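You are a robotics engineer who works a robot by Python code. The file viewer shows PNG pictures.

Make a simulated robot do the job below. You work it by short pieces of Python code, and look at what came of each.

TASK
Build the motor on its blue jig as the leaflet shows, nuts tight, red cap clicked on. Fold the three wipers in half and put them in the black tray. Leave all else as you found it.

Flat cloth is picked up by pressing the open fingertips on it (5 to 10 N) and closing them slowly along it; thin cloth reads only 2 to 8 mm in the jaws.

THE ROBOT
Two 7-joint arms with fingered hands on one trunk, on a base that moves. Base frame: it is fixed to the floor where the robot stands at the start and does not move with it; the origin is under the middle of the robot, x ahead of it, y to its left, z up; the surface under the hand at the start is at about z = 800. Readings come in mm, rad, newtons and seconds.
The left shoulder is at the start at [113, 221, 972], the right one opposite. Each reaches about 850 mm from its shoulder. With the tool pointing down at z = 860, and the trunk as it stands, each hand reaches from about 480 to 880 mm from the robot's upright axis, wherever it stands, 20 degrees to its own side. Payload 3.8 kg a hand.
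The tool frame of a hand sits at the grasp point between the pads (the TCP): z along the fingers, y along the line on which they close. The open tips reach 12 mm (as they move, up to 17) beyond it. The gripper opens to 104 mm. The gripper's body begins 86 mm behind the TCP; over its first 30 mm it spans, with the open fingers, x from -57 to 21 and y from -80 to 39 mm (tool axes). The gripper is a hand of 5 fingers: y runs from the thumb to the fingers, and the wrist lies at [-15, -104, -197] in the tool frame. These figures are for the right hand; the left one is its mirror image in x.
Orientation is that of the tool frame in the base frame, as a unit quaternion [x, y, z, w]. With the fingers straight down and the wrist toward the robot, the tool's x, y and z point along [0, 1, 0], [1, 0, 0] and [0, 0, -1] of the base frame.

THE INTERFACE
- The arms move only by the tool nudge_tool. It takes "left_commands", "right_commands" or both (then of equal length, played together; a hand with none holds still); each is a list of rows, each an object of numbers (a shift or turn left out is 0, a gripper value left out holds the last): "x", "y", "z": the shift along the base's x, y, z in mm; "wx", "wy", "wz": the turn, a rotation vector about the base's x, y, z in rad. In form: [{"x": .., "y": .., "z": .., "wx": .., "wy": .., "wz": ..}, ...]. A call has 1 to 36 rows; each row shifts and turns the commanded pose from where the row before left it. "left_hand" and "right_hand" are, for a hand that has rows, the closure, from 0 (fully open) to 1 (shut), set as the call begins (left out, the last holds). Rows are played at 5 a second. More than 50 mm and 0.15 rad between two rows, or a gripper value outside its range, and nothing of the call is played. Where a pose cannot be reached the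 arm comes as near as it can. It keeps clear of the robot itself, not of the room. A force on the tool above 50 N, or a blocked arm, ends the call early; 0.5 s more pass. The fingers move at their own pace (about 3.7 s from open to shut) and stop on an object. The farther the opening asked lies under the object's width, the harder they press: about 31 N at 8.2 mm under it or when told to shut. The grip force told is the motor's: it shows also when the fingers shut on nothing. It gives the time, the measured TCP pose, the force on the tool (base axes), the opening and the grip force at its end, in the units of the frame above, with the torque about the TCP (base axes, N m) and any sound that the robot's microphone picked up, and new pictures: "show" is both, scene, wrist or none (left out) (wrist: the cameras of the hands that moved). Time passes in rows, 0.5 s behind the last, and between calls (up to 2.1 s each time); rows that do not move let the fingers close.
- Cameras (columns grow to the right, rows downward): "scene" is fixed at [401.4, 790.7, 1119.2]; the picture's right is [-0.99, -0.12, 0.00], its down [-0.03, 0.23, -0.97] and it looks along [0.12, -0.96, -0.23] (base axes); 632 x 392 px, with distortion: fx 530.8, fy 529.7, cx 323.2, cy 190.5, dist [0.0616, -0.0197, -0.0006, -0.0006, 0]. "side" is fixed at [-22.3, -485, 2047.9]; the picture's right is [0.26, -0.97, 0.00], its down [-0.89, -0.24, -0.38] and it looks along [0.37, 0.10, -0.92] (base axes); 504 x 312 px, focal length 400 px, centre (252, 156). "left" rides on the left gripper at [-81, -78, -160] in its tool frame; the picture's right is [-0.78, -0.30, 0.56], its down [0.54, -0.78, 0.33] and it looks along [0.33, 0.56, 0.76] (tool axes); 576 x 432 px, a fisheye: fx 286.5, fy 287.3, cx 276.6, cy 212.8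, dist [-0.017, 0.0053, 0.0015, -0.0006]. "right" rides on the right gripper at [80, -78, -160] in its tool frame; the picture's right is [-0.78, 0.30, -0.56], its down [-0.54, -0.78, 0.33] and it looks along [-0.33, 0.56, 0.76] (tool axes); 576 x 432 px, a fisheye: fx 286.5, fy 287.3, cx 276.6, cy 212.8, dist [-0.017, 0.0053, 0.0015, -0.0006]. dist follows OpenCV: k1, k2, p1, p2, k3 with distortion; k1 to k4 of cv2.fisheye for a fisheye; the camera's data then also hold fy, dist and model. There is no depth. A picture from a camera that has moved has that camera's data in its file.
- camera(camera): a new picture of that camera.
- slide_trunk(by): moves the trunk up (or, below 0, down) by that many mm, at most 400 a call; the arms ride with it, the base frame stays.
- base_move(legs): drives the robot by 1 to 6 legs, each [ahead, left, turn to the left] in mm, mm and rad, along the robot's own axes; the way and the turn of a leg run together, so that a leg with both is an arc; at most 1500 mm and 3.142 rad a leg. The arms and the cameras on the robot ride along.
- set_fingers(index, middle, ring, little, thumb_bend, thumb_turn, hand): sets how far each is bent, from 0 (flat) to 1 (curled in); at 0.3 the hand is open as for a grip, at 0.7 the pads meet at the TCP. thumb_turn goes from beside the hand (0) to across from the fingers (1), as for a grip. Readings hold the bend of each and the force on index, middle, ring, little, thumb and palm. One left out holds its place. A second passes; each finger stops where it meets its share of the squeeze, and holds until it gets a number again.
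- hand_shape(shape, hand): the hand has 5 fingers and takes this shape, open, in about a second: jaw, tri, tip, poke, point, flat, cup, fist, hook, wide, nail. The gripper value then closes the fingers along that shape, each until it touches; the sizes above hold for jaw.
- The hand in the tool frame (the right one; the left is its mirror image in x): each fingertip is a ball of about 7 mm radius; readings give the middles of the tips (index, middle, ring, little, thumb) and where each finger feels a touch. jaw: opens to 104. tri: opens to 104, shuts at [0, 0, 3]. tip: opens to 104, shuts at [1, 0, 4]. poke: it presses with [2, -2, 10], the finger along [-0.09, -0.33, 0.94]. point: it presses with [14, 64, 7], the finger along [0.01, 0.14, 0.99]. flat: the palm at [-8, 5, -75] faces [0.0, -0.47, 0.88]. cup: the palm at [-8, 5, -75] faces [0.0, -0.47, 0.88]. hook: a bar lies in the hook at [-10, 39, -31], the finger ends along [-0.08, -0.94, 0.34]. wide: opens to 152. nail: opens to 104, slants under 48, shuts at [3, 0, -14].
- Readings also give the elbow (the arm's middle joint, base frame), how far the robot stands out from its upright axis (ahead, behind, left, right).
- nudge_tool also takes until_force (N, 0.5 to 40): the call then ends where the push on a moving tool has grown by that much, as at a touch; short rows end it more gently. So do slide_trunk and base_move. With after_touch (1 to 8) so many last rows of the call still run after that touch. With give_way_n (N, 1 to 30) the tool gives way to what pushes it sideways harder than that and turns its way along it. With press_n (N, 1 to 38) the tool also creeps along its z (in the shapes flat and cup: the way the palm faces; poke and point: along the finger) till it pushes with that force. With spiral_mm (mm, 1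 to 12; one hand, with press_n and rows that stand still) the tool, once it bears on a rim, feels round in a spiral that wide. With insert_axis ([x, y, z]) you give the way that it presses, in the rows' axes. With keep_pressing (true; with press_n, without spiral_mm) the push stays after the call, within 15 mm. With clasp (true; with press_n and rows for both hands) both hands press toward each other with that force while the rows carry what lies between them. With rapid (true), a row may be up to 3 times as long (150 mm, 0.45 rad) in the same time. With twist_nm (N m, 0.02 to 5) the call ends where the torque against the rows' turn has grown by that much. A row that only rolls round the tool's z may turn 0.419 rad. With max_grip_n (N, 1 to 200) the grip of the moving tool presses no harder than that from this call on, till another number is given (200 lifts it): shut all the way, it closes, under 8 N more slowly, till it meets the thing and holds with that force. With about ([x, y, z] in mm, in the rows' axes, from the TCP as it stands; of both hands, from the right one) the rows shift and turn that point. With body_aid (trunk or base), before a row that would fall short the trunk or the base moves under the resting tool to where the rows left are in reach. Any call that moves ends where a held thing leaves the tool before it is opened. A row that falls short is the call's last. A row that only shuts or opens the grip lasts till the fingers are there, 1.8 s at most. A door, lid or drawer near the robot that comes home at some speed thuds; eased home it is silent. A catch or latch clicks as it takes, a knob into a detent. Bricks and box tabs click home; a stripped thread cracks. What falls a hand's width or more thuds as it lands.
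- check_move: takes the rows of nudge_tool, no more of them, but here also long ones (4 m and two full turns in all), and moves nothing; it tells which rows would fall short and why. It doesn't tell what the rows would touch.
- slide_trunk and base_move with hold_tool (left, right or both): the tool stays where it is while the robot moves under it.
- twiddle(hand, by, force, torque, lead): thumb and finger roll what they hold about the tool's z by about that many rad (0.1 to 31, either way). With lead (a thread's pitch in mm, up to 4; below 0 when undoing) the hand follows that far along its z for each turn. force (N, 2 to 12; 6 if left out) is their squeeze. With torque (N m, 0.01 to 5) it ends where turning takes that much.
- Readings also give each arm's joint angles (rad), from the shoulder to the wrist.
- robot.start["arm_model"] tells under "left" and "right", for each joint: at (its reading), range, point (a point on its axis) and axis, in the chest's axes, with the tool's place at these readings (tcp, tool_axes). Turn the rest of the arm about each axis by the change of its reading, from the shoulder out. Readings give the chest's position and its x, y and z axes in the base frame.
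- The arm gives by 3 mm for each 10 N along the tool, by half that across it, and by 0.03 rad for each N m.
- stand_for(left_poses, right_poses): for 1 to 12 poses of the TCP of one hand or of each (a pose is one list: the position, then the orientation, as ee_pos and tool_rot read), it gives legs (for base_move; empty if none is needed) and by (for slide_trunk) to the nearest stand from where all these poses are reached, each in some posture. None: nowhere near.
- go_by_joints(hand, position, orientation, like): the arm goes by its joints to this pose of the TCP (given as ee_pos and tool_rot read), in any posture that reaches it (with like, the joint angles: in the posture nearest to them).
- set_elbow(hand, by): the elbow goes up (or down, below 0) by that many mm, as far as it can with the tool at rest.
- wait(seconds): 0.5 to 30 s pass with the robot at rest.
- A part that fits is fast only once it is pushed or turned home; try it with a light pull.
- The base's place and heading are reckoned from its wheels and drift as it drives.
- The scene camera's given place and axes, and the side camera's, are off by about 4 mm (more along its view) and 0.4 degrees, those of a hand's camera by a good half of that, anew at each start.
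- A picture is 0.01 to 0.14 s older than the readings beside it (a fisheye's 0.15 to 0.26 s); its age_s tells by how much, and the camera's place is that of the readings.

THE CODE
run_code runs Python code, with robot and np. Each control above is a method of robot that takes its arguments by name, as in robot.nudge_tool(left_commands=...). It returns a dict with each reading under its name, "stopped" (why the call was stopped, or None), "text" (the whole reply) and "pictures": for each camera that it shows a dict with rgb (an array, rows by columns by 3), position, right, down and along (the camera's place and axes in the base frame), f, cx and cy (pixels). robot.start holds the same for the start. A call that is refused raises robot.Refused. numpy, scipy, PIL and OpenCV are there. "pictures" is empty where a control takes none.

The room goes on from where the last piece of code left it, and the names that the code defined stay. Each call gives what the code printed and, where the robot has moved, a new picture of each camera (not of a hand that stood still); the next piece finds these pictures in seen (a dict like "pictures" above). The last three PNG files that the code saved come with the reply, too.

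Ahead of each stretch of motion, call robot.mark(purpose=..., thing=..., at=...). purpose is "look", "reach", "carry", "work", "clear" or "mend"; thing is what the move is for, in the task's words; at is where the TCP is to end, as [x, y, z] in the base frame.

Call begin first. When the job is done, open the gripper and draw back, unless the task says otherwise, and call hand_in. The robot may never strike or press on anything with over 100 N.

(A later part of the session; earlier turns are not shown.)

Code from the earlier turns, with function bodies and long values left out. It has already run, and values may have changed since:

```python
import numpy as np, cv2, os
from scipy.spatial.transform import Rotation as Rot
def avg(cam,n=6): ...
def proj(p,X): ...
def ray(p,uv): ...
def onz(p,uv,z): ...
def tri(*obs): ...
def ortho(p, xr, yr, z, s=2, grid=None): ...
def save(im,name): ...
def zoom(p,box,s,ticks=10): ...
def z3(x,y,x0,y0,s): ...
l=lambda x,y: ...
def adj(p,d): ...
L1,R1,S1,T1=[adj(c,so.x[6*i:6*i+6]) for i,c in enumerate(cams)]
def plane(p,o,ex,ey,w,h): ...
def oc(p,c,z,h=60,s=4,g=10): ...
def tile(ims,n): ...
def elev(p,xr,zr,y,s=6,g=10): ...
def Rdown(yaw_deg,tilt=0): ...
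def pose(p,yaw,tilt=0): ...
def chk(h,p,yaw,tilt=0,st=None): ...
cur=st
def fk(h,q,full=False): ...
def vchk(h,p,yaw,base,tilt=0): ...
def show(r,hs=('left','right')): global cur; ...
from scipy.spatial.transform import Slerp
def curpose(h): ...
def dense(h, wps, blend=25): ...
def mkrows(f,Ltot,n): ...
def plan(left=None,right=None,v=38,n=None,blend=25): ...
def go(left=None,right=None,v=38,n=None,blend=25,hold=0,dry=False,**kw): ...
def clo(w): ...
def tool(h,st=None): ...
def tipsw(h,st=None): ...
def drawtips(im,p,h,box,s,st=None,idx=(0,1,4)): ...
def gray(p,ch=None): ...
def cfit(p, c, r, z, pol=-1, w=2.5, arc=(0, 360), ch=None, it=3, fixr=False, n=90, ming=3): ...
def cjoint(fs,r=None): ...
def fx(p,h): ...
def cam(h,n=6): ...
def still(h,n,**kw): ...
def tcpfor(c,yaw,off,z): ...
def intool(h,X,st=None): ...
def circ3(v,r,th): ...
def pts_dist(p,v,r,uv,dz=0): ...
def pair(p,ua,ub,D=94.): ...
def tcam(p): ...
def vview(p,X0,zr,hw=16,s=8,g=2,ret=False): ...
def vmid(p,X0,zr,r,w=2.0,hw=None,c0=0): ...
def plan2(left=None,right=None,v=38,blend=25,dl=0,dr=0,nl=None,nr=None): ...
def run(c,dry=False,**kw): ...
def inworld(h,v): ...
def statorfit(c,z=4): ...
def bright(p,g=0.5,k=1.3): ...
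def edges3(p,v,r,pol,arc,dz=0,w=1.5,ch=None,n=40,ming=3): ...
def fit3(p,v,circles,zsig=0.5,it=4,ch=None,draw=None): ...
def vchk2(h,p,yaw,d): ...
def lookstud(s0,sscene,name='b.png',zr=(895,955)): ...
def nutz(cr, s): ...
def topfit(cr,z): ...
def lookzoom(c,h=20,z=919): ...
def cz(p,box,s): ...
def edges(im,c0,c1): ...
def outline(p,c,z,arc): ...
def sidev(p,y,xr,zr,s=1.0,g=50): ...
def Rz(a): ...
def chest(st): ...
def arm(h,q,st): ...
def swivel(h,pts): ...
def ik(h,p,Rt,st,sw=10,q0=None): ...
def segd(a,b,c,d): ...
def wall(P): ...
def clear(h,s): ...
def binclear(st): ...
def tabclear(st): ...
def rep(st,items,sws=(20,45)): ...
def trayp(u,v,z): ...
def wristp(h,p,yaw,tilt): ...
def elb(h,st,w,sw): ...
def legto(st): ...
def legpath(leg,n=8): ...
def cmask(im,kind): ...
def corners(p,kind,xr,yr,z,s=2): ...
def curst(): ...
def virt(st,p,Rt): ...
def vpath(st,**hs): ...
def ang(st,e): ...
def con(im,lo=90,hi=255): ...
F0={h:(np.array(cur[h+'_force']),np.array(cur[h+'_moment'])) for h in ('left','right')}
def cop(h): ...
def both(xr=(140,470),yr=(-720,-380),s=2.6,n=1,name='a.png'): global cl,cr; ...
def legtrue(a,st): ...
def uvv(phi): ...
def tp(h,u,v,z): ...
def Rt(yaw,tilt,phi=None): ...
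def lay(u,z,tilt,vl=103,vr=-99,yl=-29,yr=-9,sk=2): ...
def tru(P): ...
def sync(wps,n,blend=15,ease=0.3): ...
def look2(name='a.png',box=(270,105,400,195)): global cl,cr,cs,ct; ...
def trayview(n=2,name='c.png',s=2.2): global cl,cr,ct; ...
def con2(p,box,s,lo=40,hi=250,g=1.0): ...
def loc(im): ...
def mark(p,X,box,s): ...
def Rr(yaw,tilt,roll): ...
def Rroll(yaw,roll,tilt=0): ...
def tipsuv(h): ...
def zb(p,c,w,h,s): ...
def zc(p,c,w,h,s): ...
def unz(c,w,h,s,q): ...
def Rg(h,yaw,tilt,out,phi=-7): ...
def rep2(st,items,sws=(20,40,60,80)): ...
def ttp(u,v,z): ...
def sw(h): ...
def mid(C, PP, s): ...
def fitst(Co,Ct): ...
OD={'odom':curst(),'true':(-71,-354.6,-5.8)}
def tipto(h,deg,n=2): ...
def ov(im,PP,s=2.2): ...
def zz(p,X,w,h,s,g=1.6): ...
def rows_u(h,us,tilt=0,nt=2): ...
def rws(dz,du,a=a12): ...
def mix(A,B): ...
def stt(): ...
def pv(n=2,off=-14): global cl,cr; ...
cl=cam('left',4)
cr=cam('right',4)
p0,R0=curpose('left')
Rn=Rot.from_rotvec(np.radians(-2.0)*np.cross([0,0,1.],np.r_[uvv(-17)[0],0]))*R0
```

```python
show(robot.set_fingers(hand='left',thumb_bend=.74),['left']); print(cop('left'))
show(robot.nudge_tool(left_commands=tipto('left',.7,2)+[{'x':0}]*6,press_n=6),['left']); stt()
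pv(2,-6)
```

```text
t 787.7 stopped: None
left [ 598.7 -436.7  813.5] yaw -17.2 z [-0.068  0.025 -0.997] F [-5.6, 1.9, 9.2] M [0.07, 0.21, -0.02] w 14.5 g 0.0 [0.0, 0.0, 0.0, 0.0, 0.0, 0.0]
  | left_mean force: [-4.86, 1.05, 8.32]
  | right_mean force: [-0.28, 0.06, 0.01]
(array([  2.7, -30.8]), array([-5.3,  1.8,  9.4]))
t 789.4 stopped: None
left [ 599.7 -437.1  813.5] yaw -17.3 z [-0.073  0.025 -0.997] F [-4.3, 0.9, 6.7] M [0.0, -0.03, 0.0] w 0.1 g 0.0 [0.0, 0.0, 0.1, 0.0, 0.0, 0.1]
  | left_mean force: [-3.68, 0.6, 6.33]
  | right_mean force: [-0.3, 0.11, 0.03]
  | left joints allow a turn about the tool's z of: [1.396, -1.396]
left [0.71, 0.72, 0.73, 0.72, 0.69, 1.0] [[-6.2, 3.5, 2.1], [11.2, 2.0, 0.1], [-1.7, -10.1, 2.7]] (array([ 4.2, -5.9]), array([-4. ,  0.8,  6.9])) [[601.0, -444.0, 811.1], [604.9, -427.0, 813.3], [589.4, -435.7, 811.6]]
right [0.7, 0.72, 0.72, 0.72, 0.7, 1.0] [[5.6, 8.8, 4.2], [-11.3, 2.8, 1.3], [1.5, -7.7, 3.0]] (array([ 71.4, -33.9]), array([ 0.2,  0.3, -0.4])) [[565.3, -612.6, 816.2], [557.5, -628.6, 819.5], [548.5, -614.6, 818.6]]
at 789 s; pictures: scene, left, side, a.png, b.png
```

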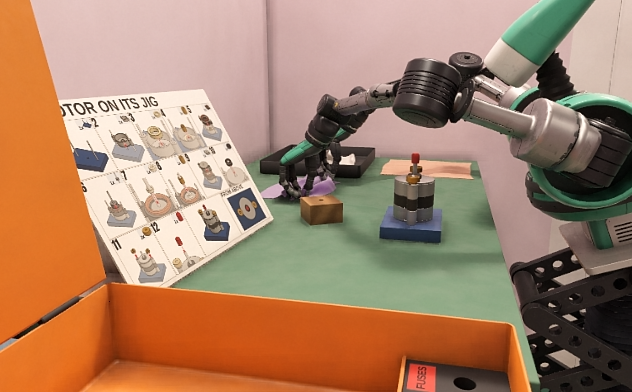

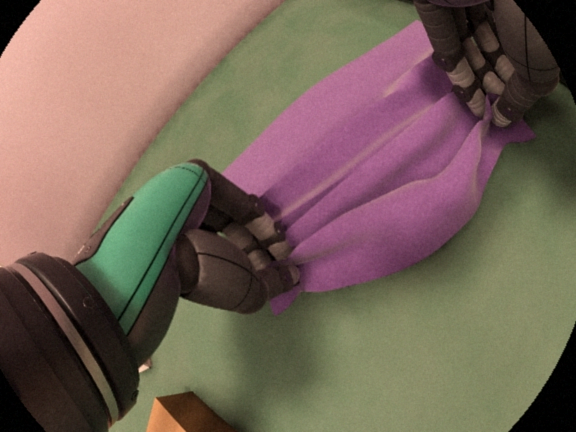

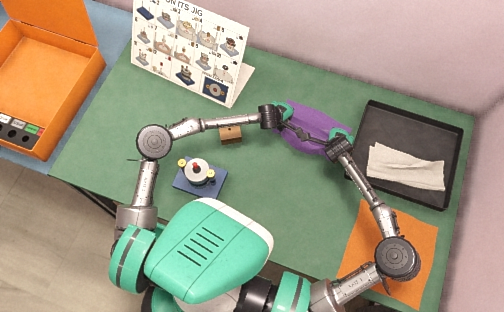

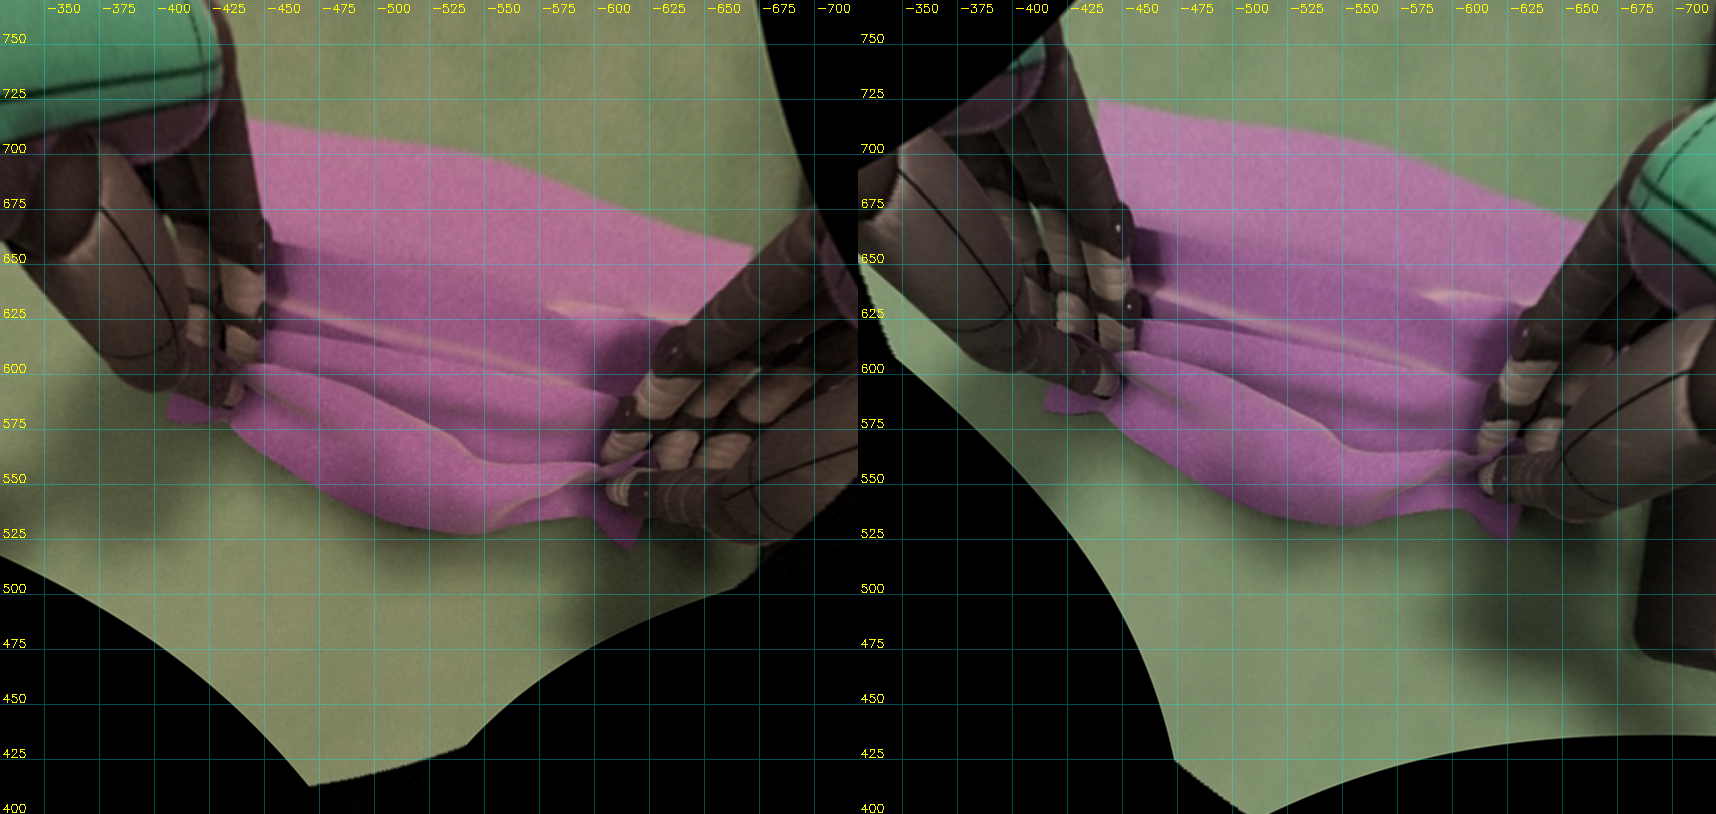

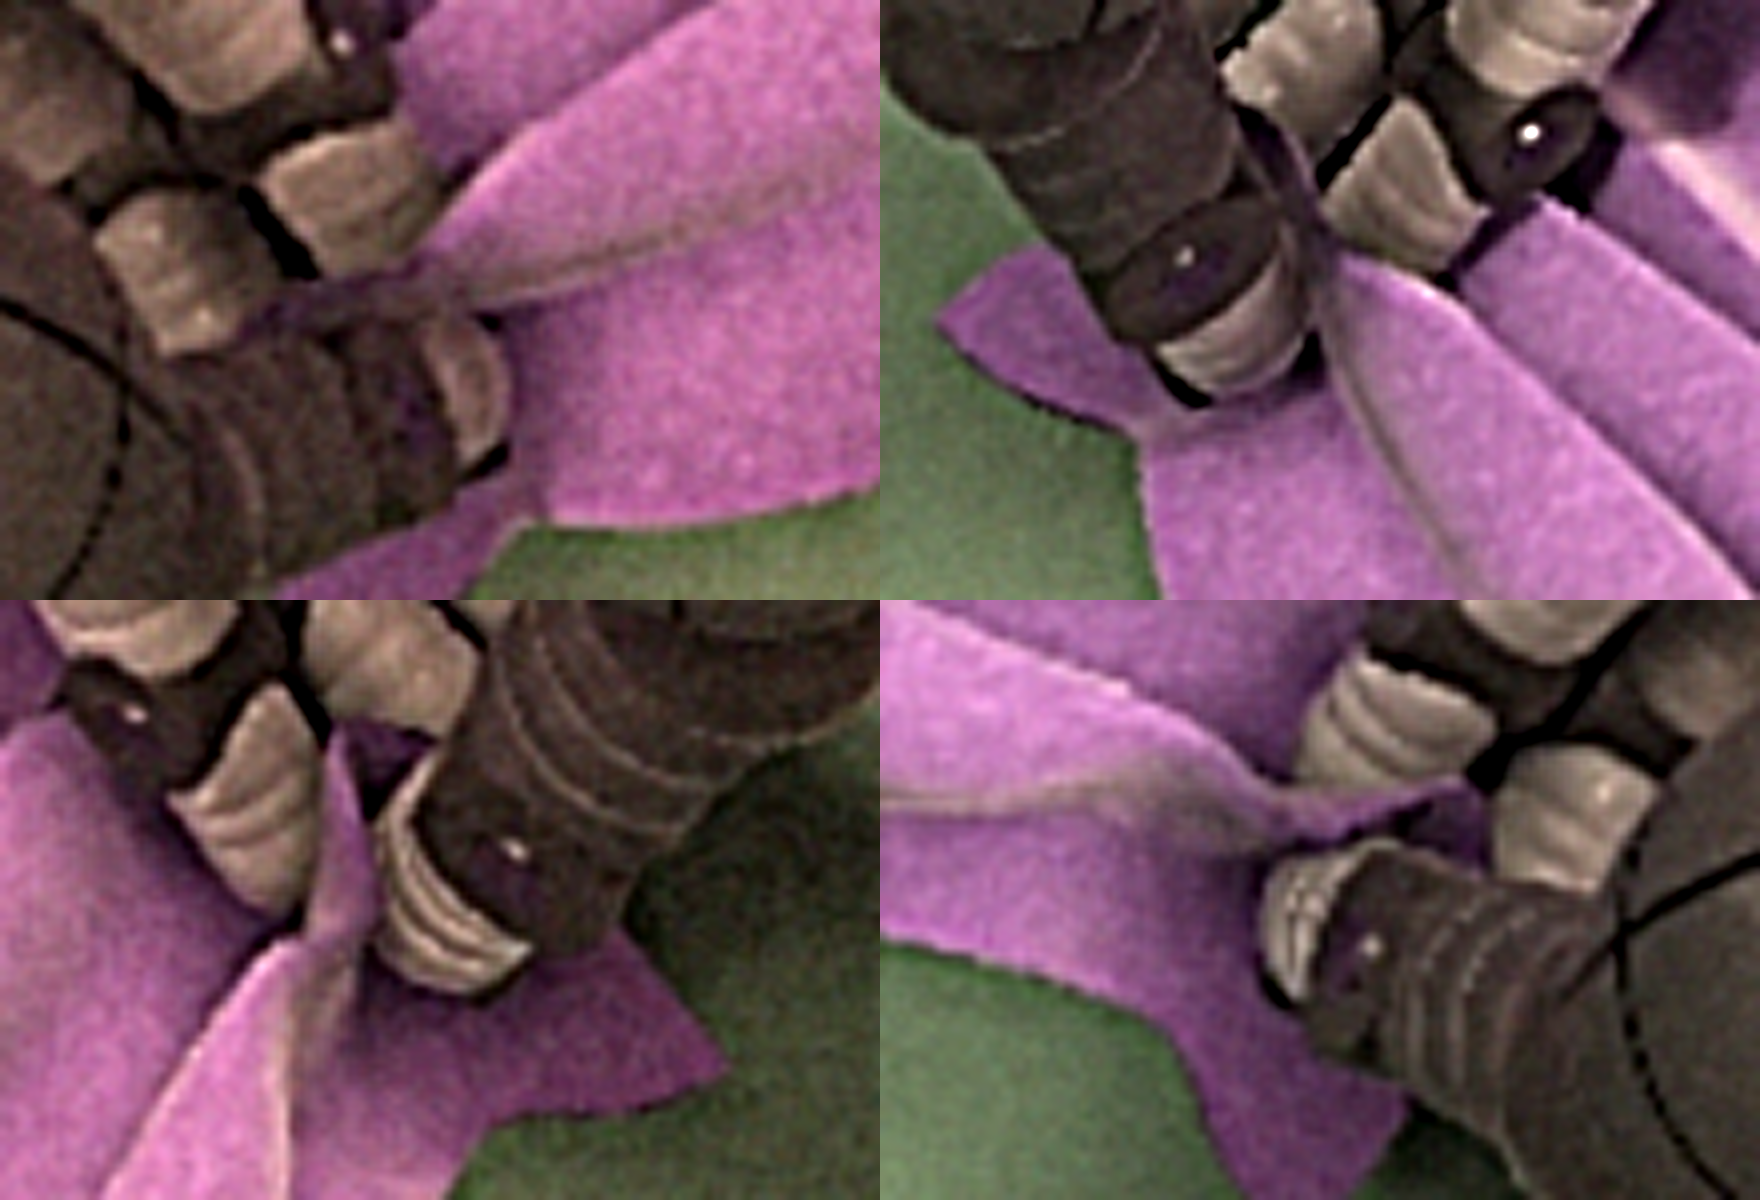

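```python
show(robot.set_fingers(hand='right',thumb_bend=.74),['right'])
robot.mark(purpose='carry',thing='purple wiper',at=[590,-528,840])
zl=[1.3,1,.7,.5,1,2,4,5,6,4,2]; xl=[0,0,0,0,0,0,0,0,1,1,0]
zr=[0,0,0,0,0,1,3,4,5,4,2]; xr_=[0,0,0,0,0,1,3,4,5,4,2]
yl=[0,0,0,0,0,0,0,0,0,0,0]; yr_=[0,0,0,0,0,0,0,0,0,0,0]
cL=[dict(x=a,y=b,z=c) for a,b,c in zip(xl,yl,zl)]; cR=[dict(x=a,y=b,z=c) for a,b,c in zip(xr_,yr_,zr)]
show(robot.nudge_tool(left_commands=cL,right_commands=cR),['left','right']); stt()
pv(2,-3); print(cl['position'],cr['position'])
```

```text
t 791.1 stopped: None
right [ 556.9 -617.9  820.4] yaw -7.1 z [-0.072  0.009 -0.997] F [-0.4, 0.2, 0.2] M [-0.04, -0.06, -0.03] w 0.1 g 0.0 [0.1, 0.0, 0.0, 0.0, 0.0, 0.0]
  | left_mean force: [-4.08, 0.86, 6.66]
  | right_mean force: [-0.31, 0.16, 0.05]
t 794.3 stopped: None
left [ 604.  -436.6  837.1] yaw -17.3 z [-0.071  0.025 -0.997] F [-0.3, 0.3, -0.3] M [-0.06, -0.06, -0.01] w 0.0 g 0.0 [0.1, 0.0, 0.1, 0.0, 0.0, 0.0]
right [ 576.3 -618.   838.5] yaw -7.1 z [-0.073  0.01  -0.997] F [-0.5, 0.1, -0.1] M [-0.01, -0.08, -0.03] w 0.1 g 0.1 [0.0, 0.0, 0.0, 0.0, 0.1, 0.1]
  | left joints allow a turn about the tool's z of: [1.396, -1.222]
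  | right joints allow a turn about the tool's z of: [0.698, -1.396]
left [0.71, 0.72, 0.72, 0.72, 0.7, 1.0] [[-6.5, 6.2, 3.2], [11.4, 3.0, -0.2], [-3.6, -7.9, 3.1]] (array([190.9, -59.4]), array([ 0. ,  0.2, -0.1])) [[607.7, -444.6, 833.4], [610.3, -426.6, 837.1], [595.2, -437.6, 834.6]]
right [0.7, 0.72, 0.72, 0.72, 0.71, 1.0] [[5.6, 8.8, 4.2], [-11.3, 2.8, 1.3], [2.2, -6.5, 3.2]] (array([ 65.2, -83.4]), array([ 0. ,  0.3, -0.4])) [[585.4, -613.5, 833.7], [577.6, -629.5, 837.0], [569.9, -615.0, 835.8]]
[ 515.15239 -493.99878 1000.62804] [ 519.07056 -530.72703 1002.57744]
at 794 s; pictures: scene, right, left, side, a.png, b.png
```

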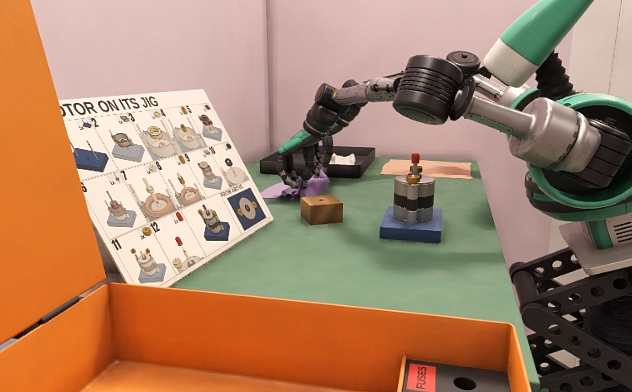

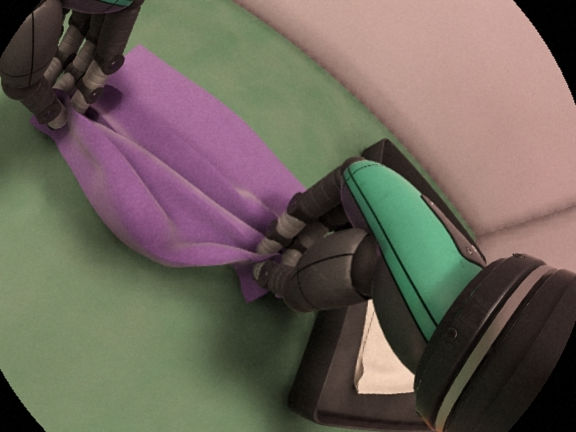

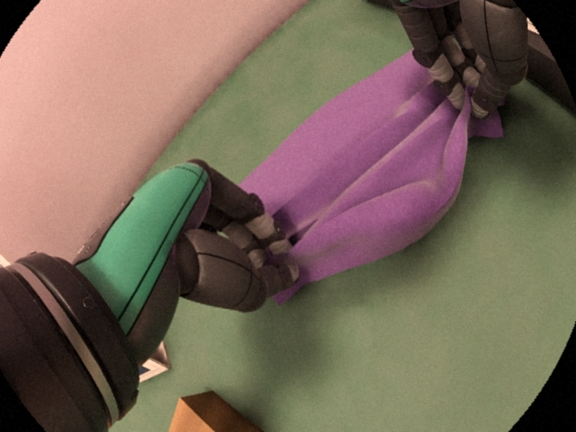

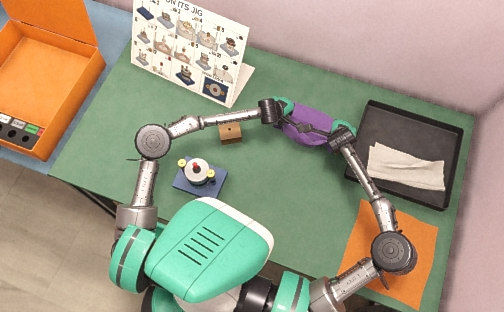

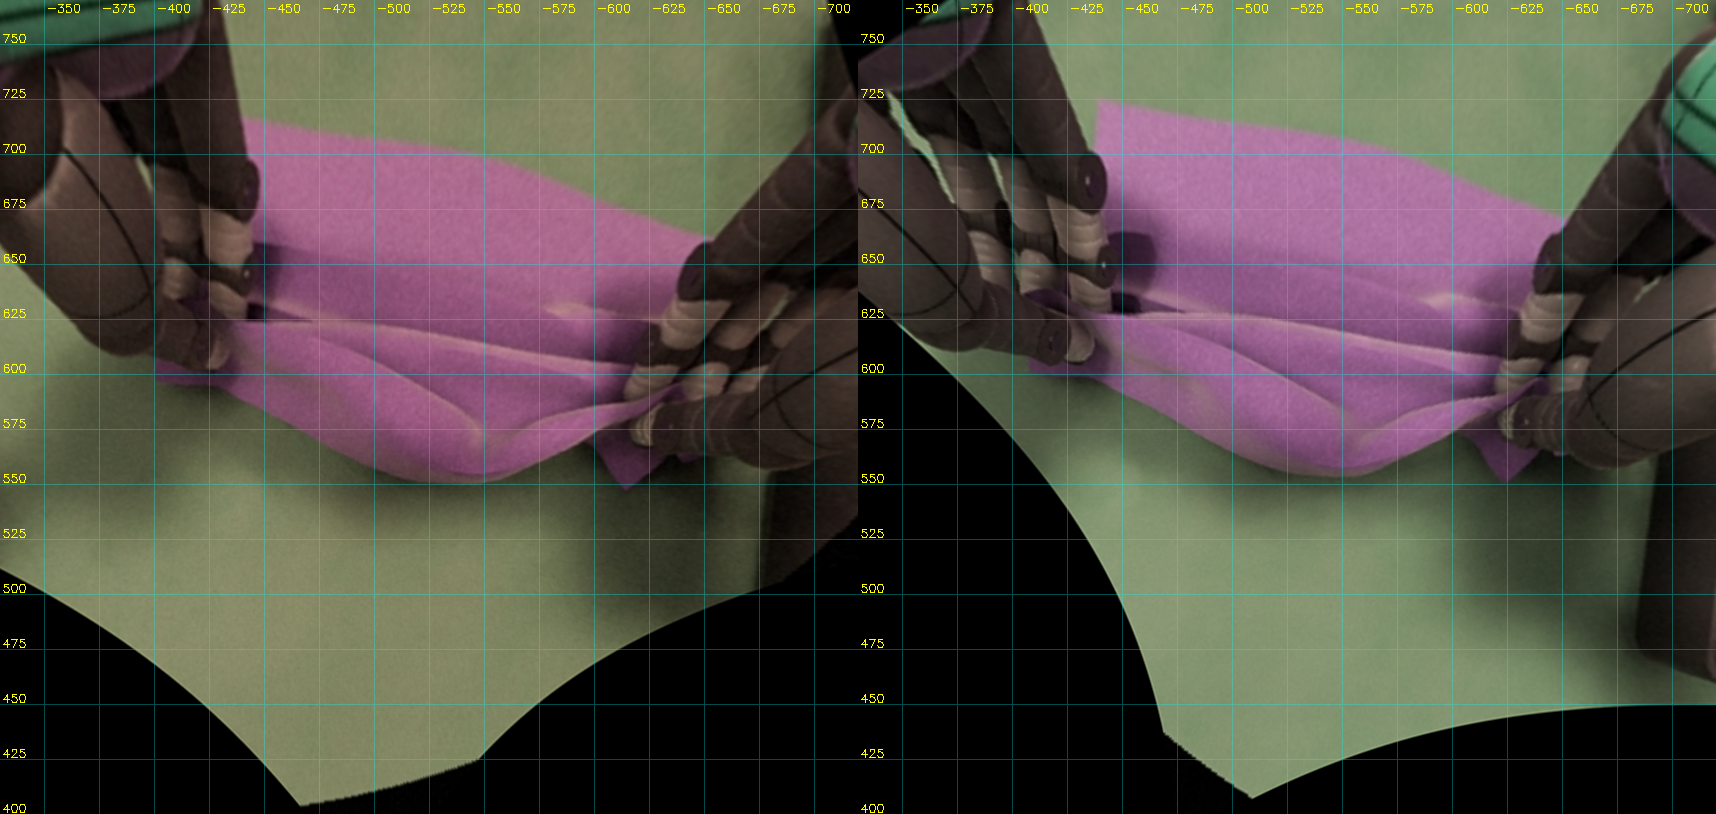

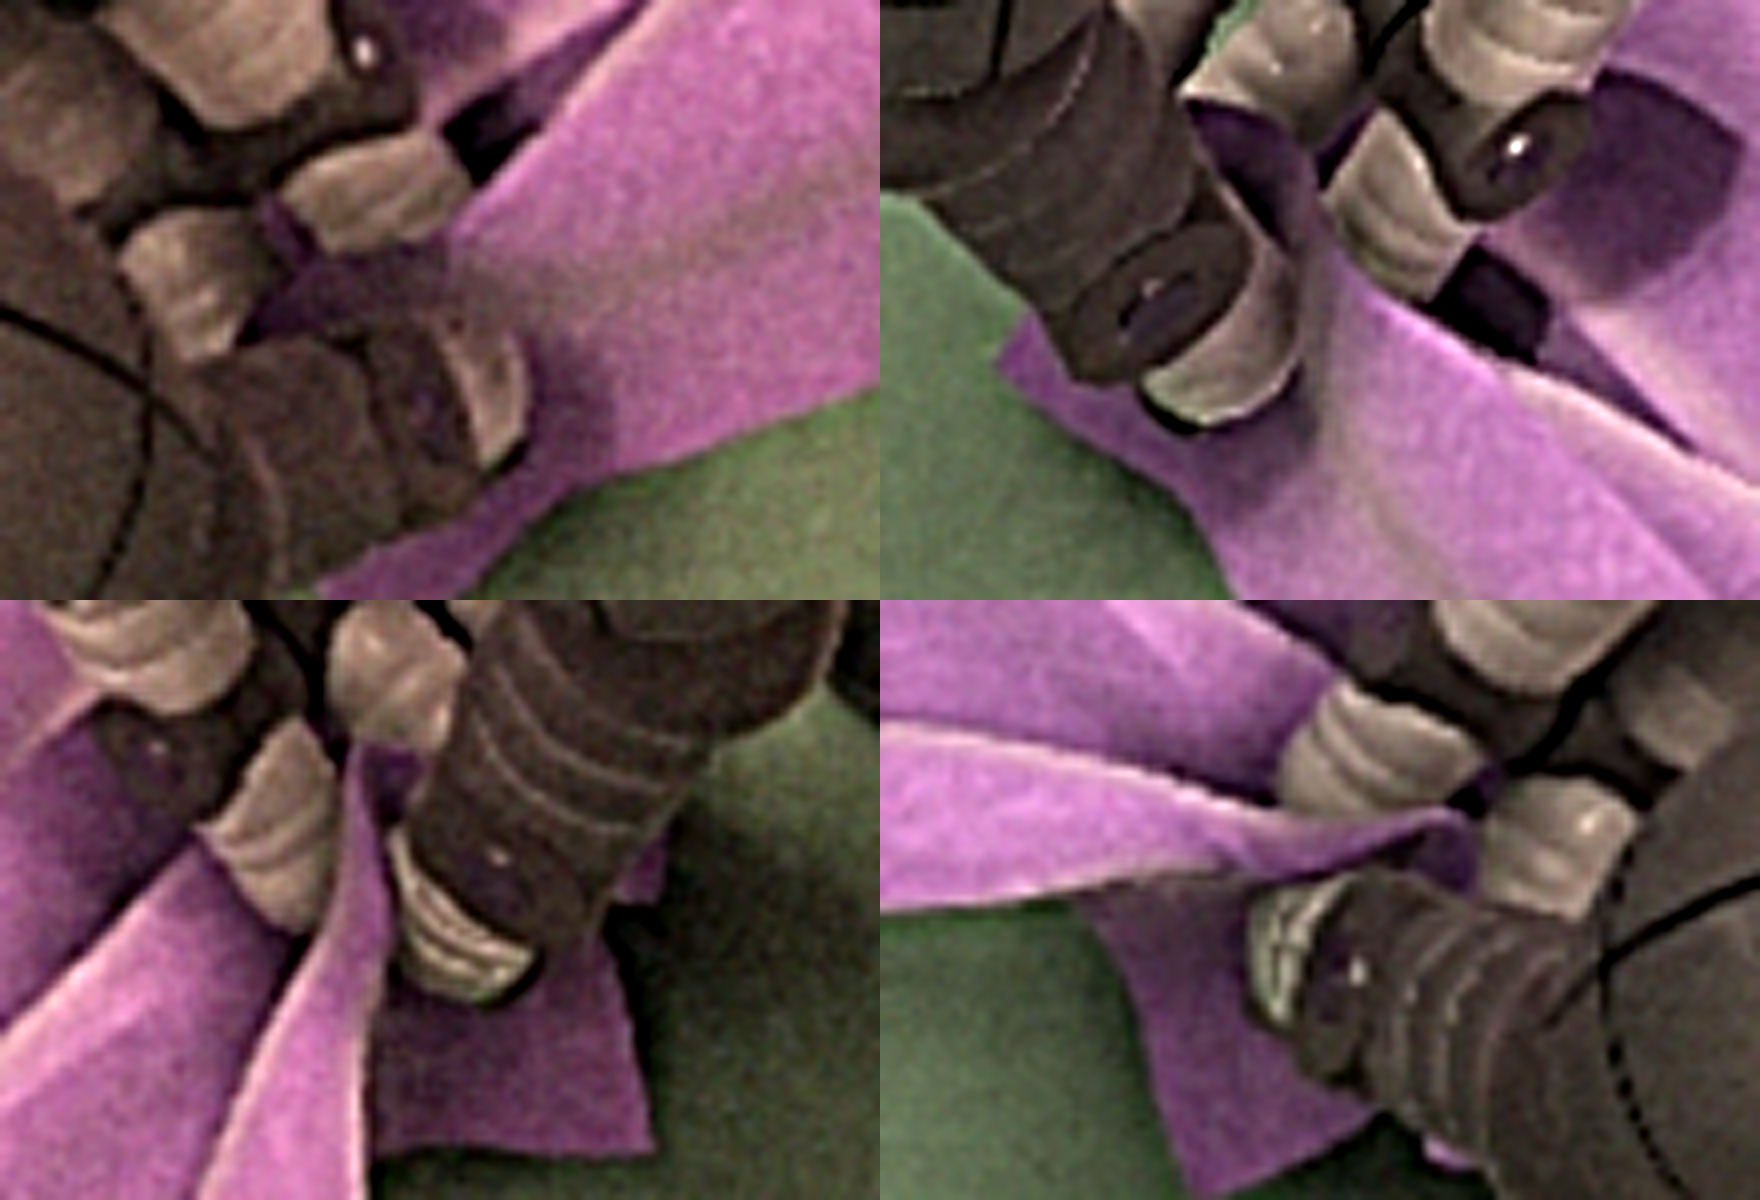

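```python
print(OD, sw('left'), sw('right'))
T=(-76,-360,-21.5)
items=[]
for (u,z,ti) in [(-112,1060,25),(-112,1020,25),(12,930,30),(-90,845,22)]:
    items+=[((u,z,ti),'left',ttp(u,93,z),Rt(-22,ti)),((u,z,ti),'right',ttp(u,-93,z),Rt(-7,ti))]
rep2(T,items,sws=(30,50))
```

```text
{'odom': (-70.1, -356.4, np.float64(-6.932789321082961)), 'true': (-71, -354.6, -5.8)} 25.2 26.9
stand (-76, -360, -21.5) bin 58 table 47
   (-112, 1060, 25) left sw 29 err 0 d 579 [ 297. -353. 1130.] {'up-mot': 133, 'elb-mot': 141, 'fore-mot': 186} [ 2.56 -0.17 -1.71  0.95  1.2  -1.32  1.13]
   (-112, 1060, 25) left sw 49 err 0 d 579 [ 268. -354. 1158.] {'up-mot': 151, 'elb-mot': 171, 'fore-mot': 216} [ 2.72 -0.22 -1.99  0.95  1.51 -1.18  1.16]
   (-112, 1060, 25) right sw 29 err 0 d 525 [  -7. -835. 1149.] {'elbow-wall': 81, 'wrist-wall': 54, 'hand-wall': 66} [-0.13  2.35  0.57  1.33  2.3  -0.57 -0.08]
   (-112, 1060, 25) right sw 45 err 0 d 525 [  -0. -804. 1182.] {'elbow-wall': 113, 'wrist-wall': 54, 'hand-wall': 66} [-0.03  2.52  0.3   1.33  2.76 -0.48 -0.34]
   (-112, 1020, 25) left sw 29 err 0 d 564 [ 310. -347. 1120.] {'up-mot': 124, 'elb-mot': 127, 'fore-mot': 172} [ 2.51 -0.13 -1.75  1.07  1.15 -1.31  1.23]
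   (-112, 1020, 25) left sw 49 err 0 d 564 [ 278. -349. 1153.] {'up-mot': 146, 'elb-mot': 162, 'fore-mot': 207} [ 2.69 -0.19 -2.02  1.07  1.44 -1.15  1.28]
   (-112, 1020, 25) right sw 29 err 0 d 509 [ -11. -845. 1138.] {'elbow-wall': 71, 'wrist-wall': 54, 'hand-wall': 66} [-0.14  2.31  0.55  1.42  2.22 -0.49 -0.02]
   (-112, 1020, 25) right sw 48 err 0 d 509 [-1.000e+00 -8.070e+02  1.179e+03] {'elbow-wall': 109, 'wrist-wall': 54, 'hand-wall': 66} [-0.03  2.51  0.24  1.42  2.81 -0.37 -0.4 ]
   (12, 930, 30) left sw 29 err 0 d 605 [ 319. -384. 1045.] {'up-mot': 109, 'elb-mot': 106, 'fore-mot': 151} [ 2.26 -0.25 -1.95  0.66  1.03 -0.97  1.17]
   (12, 930, 30) left sw 49 err 0 d 605 [ 305. -391. 1064.] {'up-mot': 122, 'elb-mot': 125, 'fore-mot': 170} [ 2.37 -0.31 -2.24  0.66  1.33 -0.88  1.22]
   (12, 930, 30) right sw 29 err 0 d 577 [ 106. -835. 1065.] {'elbow-wall': 92, 'wrist-wall': 54, 'hand-wall': 65} [-0.73  2.51  0.88  0.96  2.31 -0.31 -0.23]
   (12, 930, 30) right sw 32 err 1 d 576 [ 105. -834. 1069.] {'elbow-wall': 93, 'wrist-wall': 54, 'hand-wall': 65} [-0.71  2.52  0.83  0.98  2.38 -0.29 -0.27]
   (-90, 845, 22) left sw 30 err 0 d 549 [ 340. -354. 1054.] {'up-mot': 91, 'elb-mot': 84, 'fore-mot': 129} [ 2.28 -0.12 -1.95  1.18  0.98 -1.17  1.5 ]
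   (-90, 845, 22) left sw 49 err 0 d 549 [ 311. -368. 1093.] {'up-mot': 121, 'elb-mot': 122, 'fore-mot': 167} [ 2.46 -0.22 -2.2   1.18  1.24 -1.01  1.59]
   (-90, 845, 22) right sw 29 err 0 d 500 [  24. -872. 1072.] {'elbow-wall': 47, 'wrist-wall': 54, 'hand-wall': 65} [-0.53  2.24  0.66  1.47  1.77 -0.26  0.27]
   (-90, 845, 22) right sw 48 err 0 d 500 [  46. -841. 1118.] {'elbow-wall': 80, 'wrist-wall': 54, 'hand-wall': 65} [-0.38  2.44  0.32  1.47  2.81 -0.09 -0.53]
at 794 s; pictures: none, as the robot has not moved
```

```python
PHI=-6
pL,RL=virt(T,ttp(-105-2,97,1062),Rt(-20,25)); pR,RR=virt(T,ttp(-105+2,-97,1064),Rt(-4,25))
print(pL,pR)
l0,Rl0=curpose('left'); r0,Rr0=curpose('right')
def sl(Ra,Rb,t): return Slerp([0,1],Rot.from_quat([Ra.as_quat(),Rb.as_quat()]))(t)
wps=[(([622,-438,900],sl(Rl0,RL,.15)),([603,-626,902],sl(Rr0,RR,.15))),
     (([632,-445,1000],sl(Rl0,RL,.5)),([624,-637,1002],sl(Rr0,RR,.5))),
     (([622,-470,1055],sl(Rl0,RL,.8)),([628,-664,1057],sl(Rr0,RR,.8))),
     ((pL,RL),(pR,RR))]
for w in wps:
    cL=np.array(w[0][0])+w[0][1].apply([-81,-78,-160]); cR=np.array(w[1][0])+w[1][1].apply([80,-78,-160]); print(np.linalg.norm(np.array(w[0][0])-w[1][0]).round(),(cL-cR).round())
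c=sync(wps,22,blend=25,ease=.3)
run(c,dry=True)
```

```text
[ 593.96716165 -567.48415089 1062.        ] [ 626.82260638 -758.72358132 1064.        ]
189.0 [-7. 43. -4.]
192.0 [-4. 48. -8.]
194.0 [-6. 54. -9.]
194.0 [-25.  54.  -8.]
CHECK 22 every row is in reach
left fingertips at the last pose, as now bent (base frame): [[600.0, -574.0, 1061.0], [597.0, -557.0, 1064.0], [596.0, -541.0, 1068.0], [594.0, -529.0, 1081.0], [587.0, -569.0, 1055.0]]
right fingertips at the last pose, as now bent (base frame): [[635.0, -751.0, 1064.0], [632.0, -769.0, 1065.0], [633.0, -785.0, 1069.0], [633.0, -798.0, 1080.0], [622.0, -757.0, 1059.0]]
at 794 s; pictures: scene, side
```

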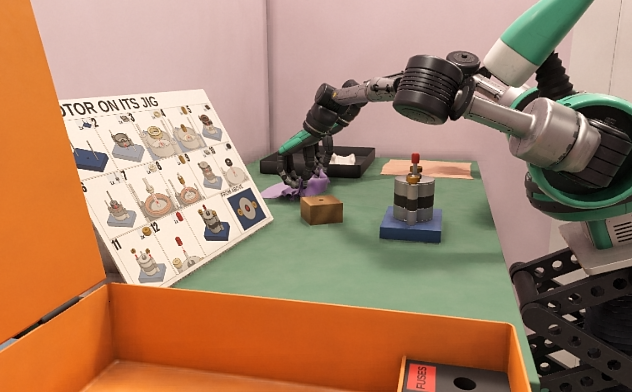

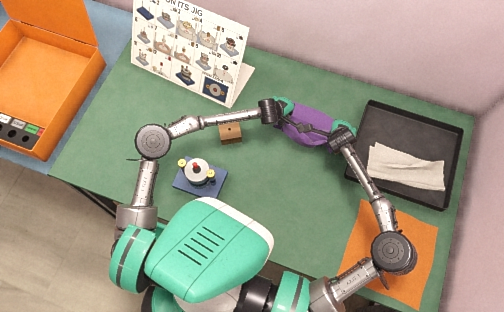

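```python
robot.mark(purpose='carry',thing='purple wiper',at=[610,-663,1062])
run(c); stt(); print(sw('left'),sw('right'),cur['left_elbow'],cur['right_elbow'])
cs=dict(S1,rgb=avg('scene',4)['rgb'])
save(zz(cs,[610,-650,950],200,170,5,0.5),'a.png')
cl=cam('left',2); cr=cam('right',2); save(cv2.resize(np.hstack([cl['rgb'],cr['rgb']]),None,fx=1.5,fy=1.5,interpolation=cv2.INTER_CUBIC),'b.png')
```

```text
t 799.2 stopped: None
left [ 593.7 -567.6 1061.4] yaw -6.7 z [ 0.414  0.065 -0.908] F [-0.2, 0.2, -0.6] M [-0.05, -0.05, -0.05] w 0.0 g 0.0 [0.0, 0.0, 0.0, 0.0, 0.0, 0.0]
right [ 627.  -758.5 1063.8] yaw 10.8 z [ 0.418  0.057 -0.907] F [-0.2, 0.9, -0.1] M [-0.08, -0.02, -0.11] w 0.1 g 0.0 [0.0, 0.0, 0.0, 0.0, 0.1, 0.0]
  | left joints allow a turn about the tool's z of: [1.396, -0.175]
  | right joints allow a turn about the tool's z of: [1.396, -0.698]
left [0.71, 0.72, 0.72, 0.72, 0.7, 1.0] [[-6.5, 6.2, 3.2], [11.4, 3.0, -0.2], [-3.6, -7.9, 3.1]] (array([26.6, 20. ]), array([ 0.1,  0.1, -0.4])) [[600.2, -574.5, 1060.3], [597.1, -556.6, 1064.0], [587.6, -570.1, 1055.0]]
right [0.69, 0.72, 0.72, 0.72, 0.71, 1.0] [[5.6, 8.8, 4.2], [-11.3, 2.8, 1.3], [2.2, -6.5, 3.2]] (array([232.5, 109.5]), array([ 0.3,  1.1, -0.4])) [[635.6, -751.3, 1063.6], [632.1, -769.1, 1064.0], [622.2, -757.3, 1058.1]]
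23.6 3.3 [295.0, -261.1, 1117.0] [145.8, -824.0, 1084.0]
at 800 s; pictures: scene, right, left, side, a.png, b.png
```

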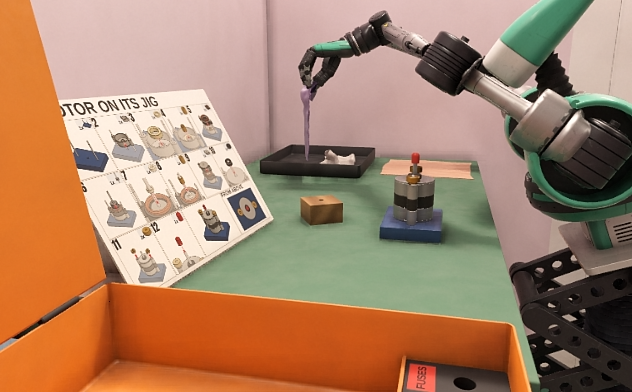

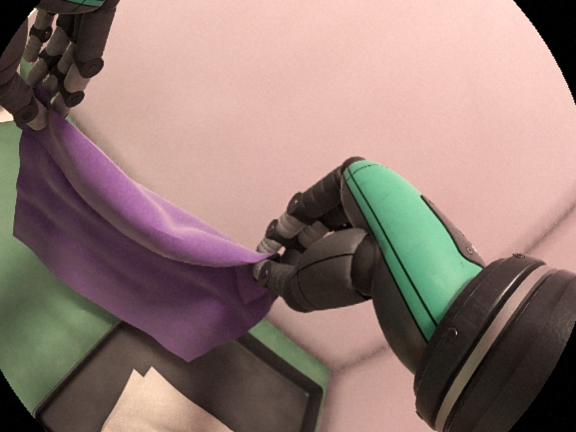

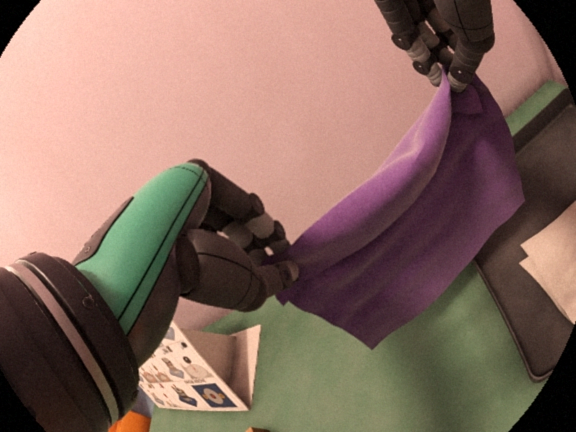

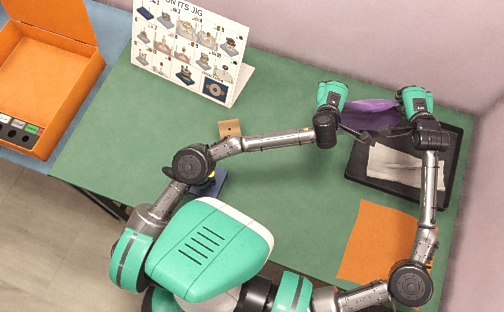

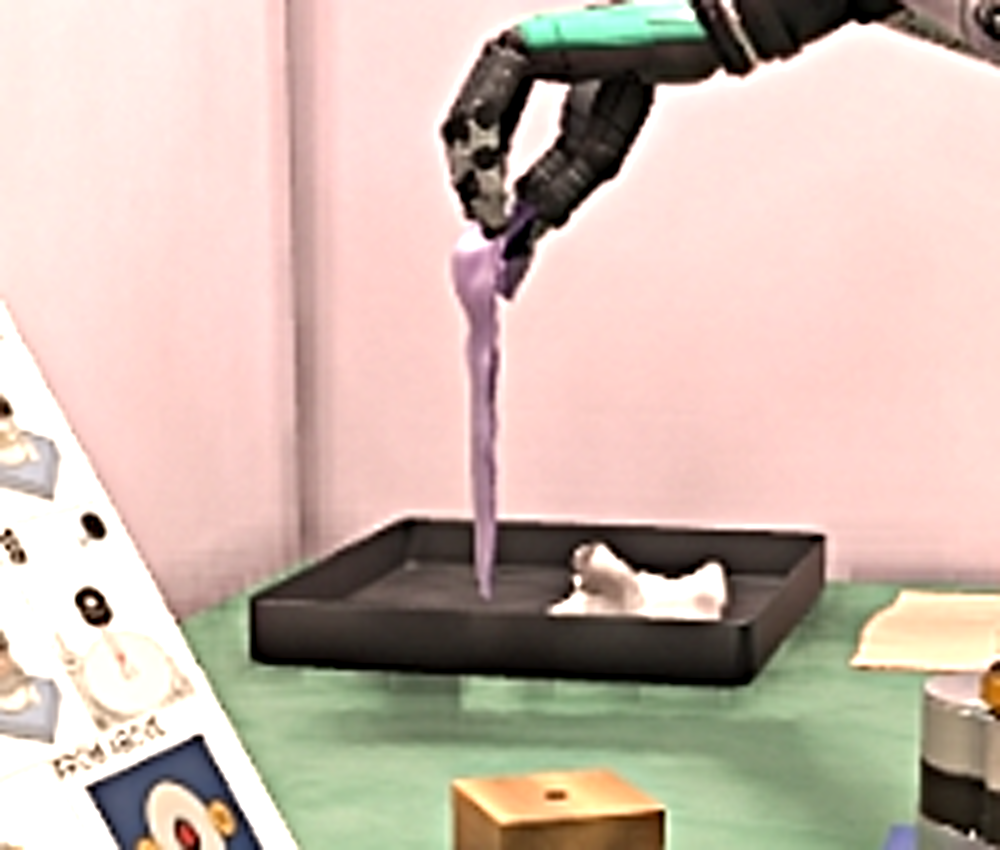

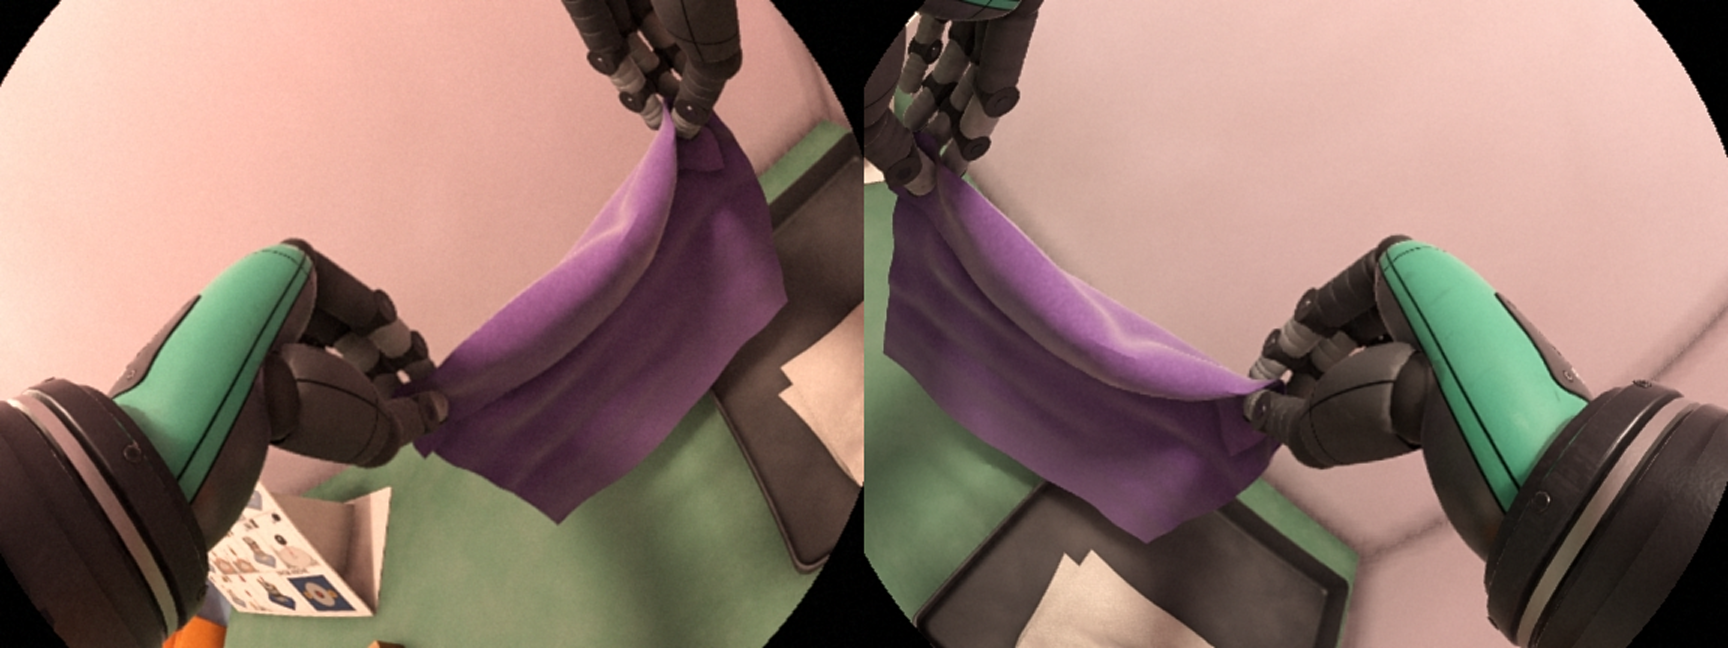

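```python
def ray(p,uv):
    P_=tri([(p,uv)]) if False else None
leg=legtrue(OD['true'],T); print(leg)
robot.mark(purpose='carry',thing='purple wiper',at=[505,-828,1062])
show(robot.base_move(legs=[leg]),['left','right']); print(cur['robot x, y, heading'],curst(),cur['right_elbow'],cur['left_elbow'])
cl=cam('left',3); cr=cam('right',3); save(cv2.resize(np.hstack([cl['rgb'],cr['rgb']]),None,fx=1.5,fy=1.5,interpolation=cv2.INTER_CUBIC),'b.png')
```

```text
[-3.5956686344216506, -6.447583068989027, -0.27401669256310973]
t 801.4 stopped: None
left [ 501.6 -751.9 1062. ] yaw -23.0 z [ 0.417 -0.054 -0.907] F [-0.1, 0.2, -0.3] M [-0.04, -0.02, -0.06] w 0.0 g 0.0 [0.1, 0.0, 0.0, 0.0, 0.1, 0.0]
right [ 480.  -944.7 1064.3] yaw -5.4 z [ 0.417 -0.062 -0.907] F [-0.1, 0.2, 0.0] M [-0.02, 0.0, -0.03] w 0.1 g 0.1 [0.0, 0.1, 0.1, 0.1, 0.1, 0.0]
[-75.5, -361.8, -0.408] (-75.5, -361.8, np.float64(-23.376678041337588)) [1.2, -872.0, 1084.1] [300.8, -373.1, 1116.9]
at 803 s; pictures: scene, right, left, side, b.png
```

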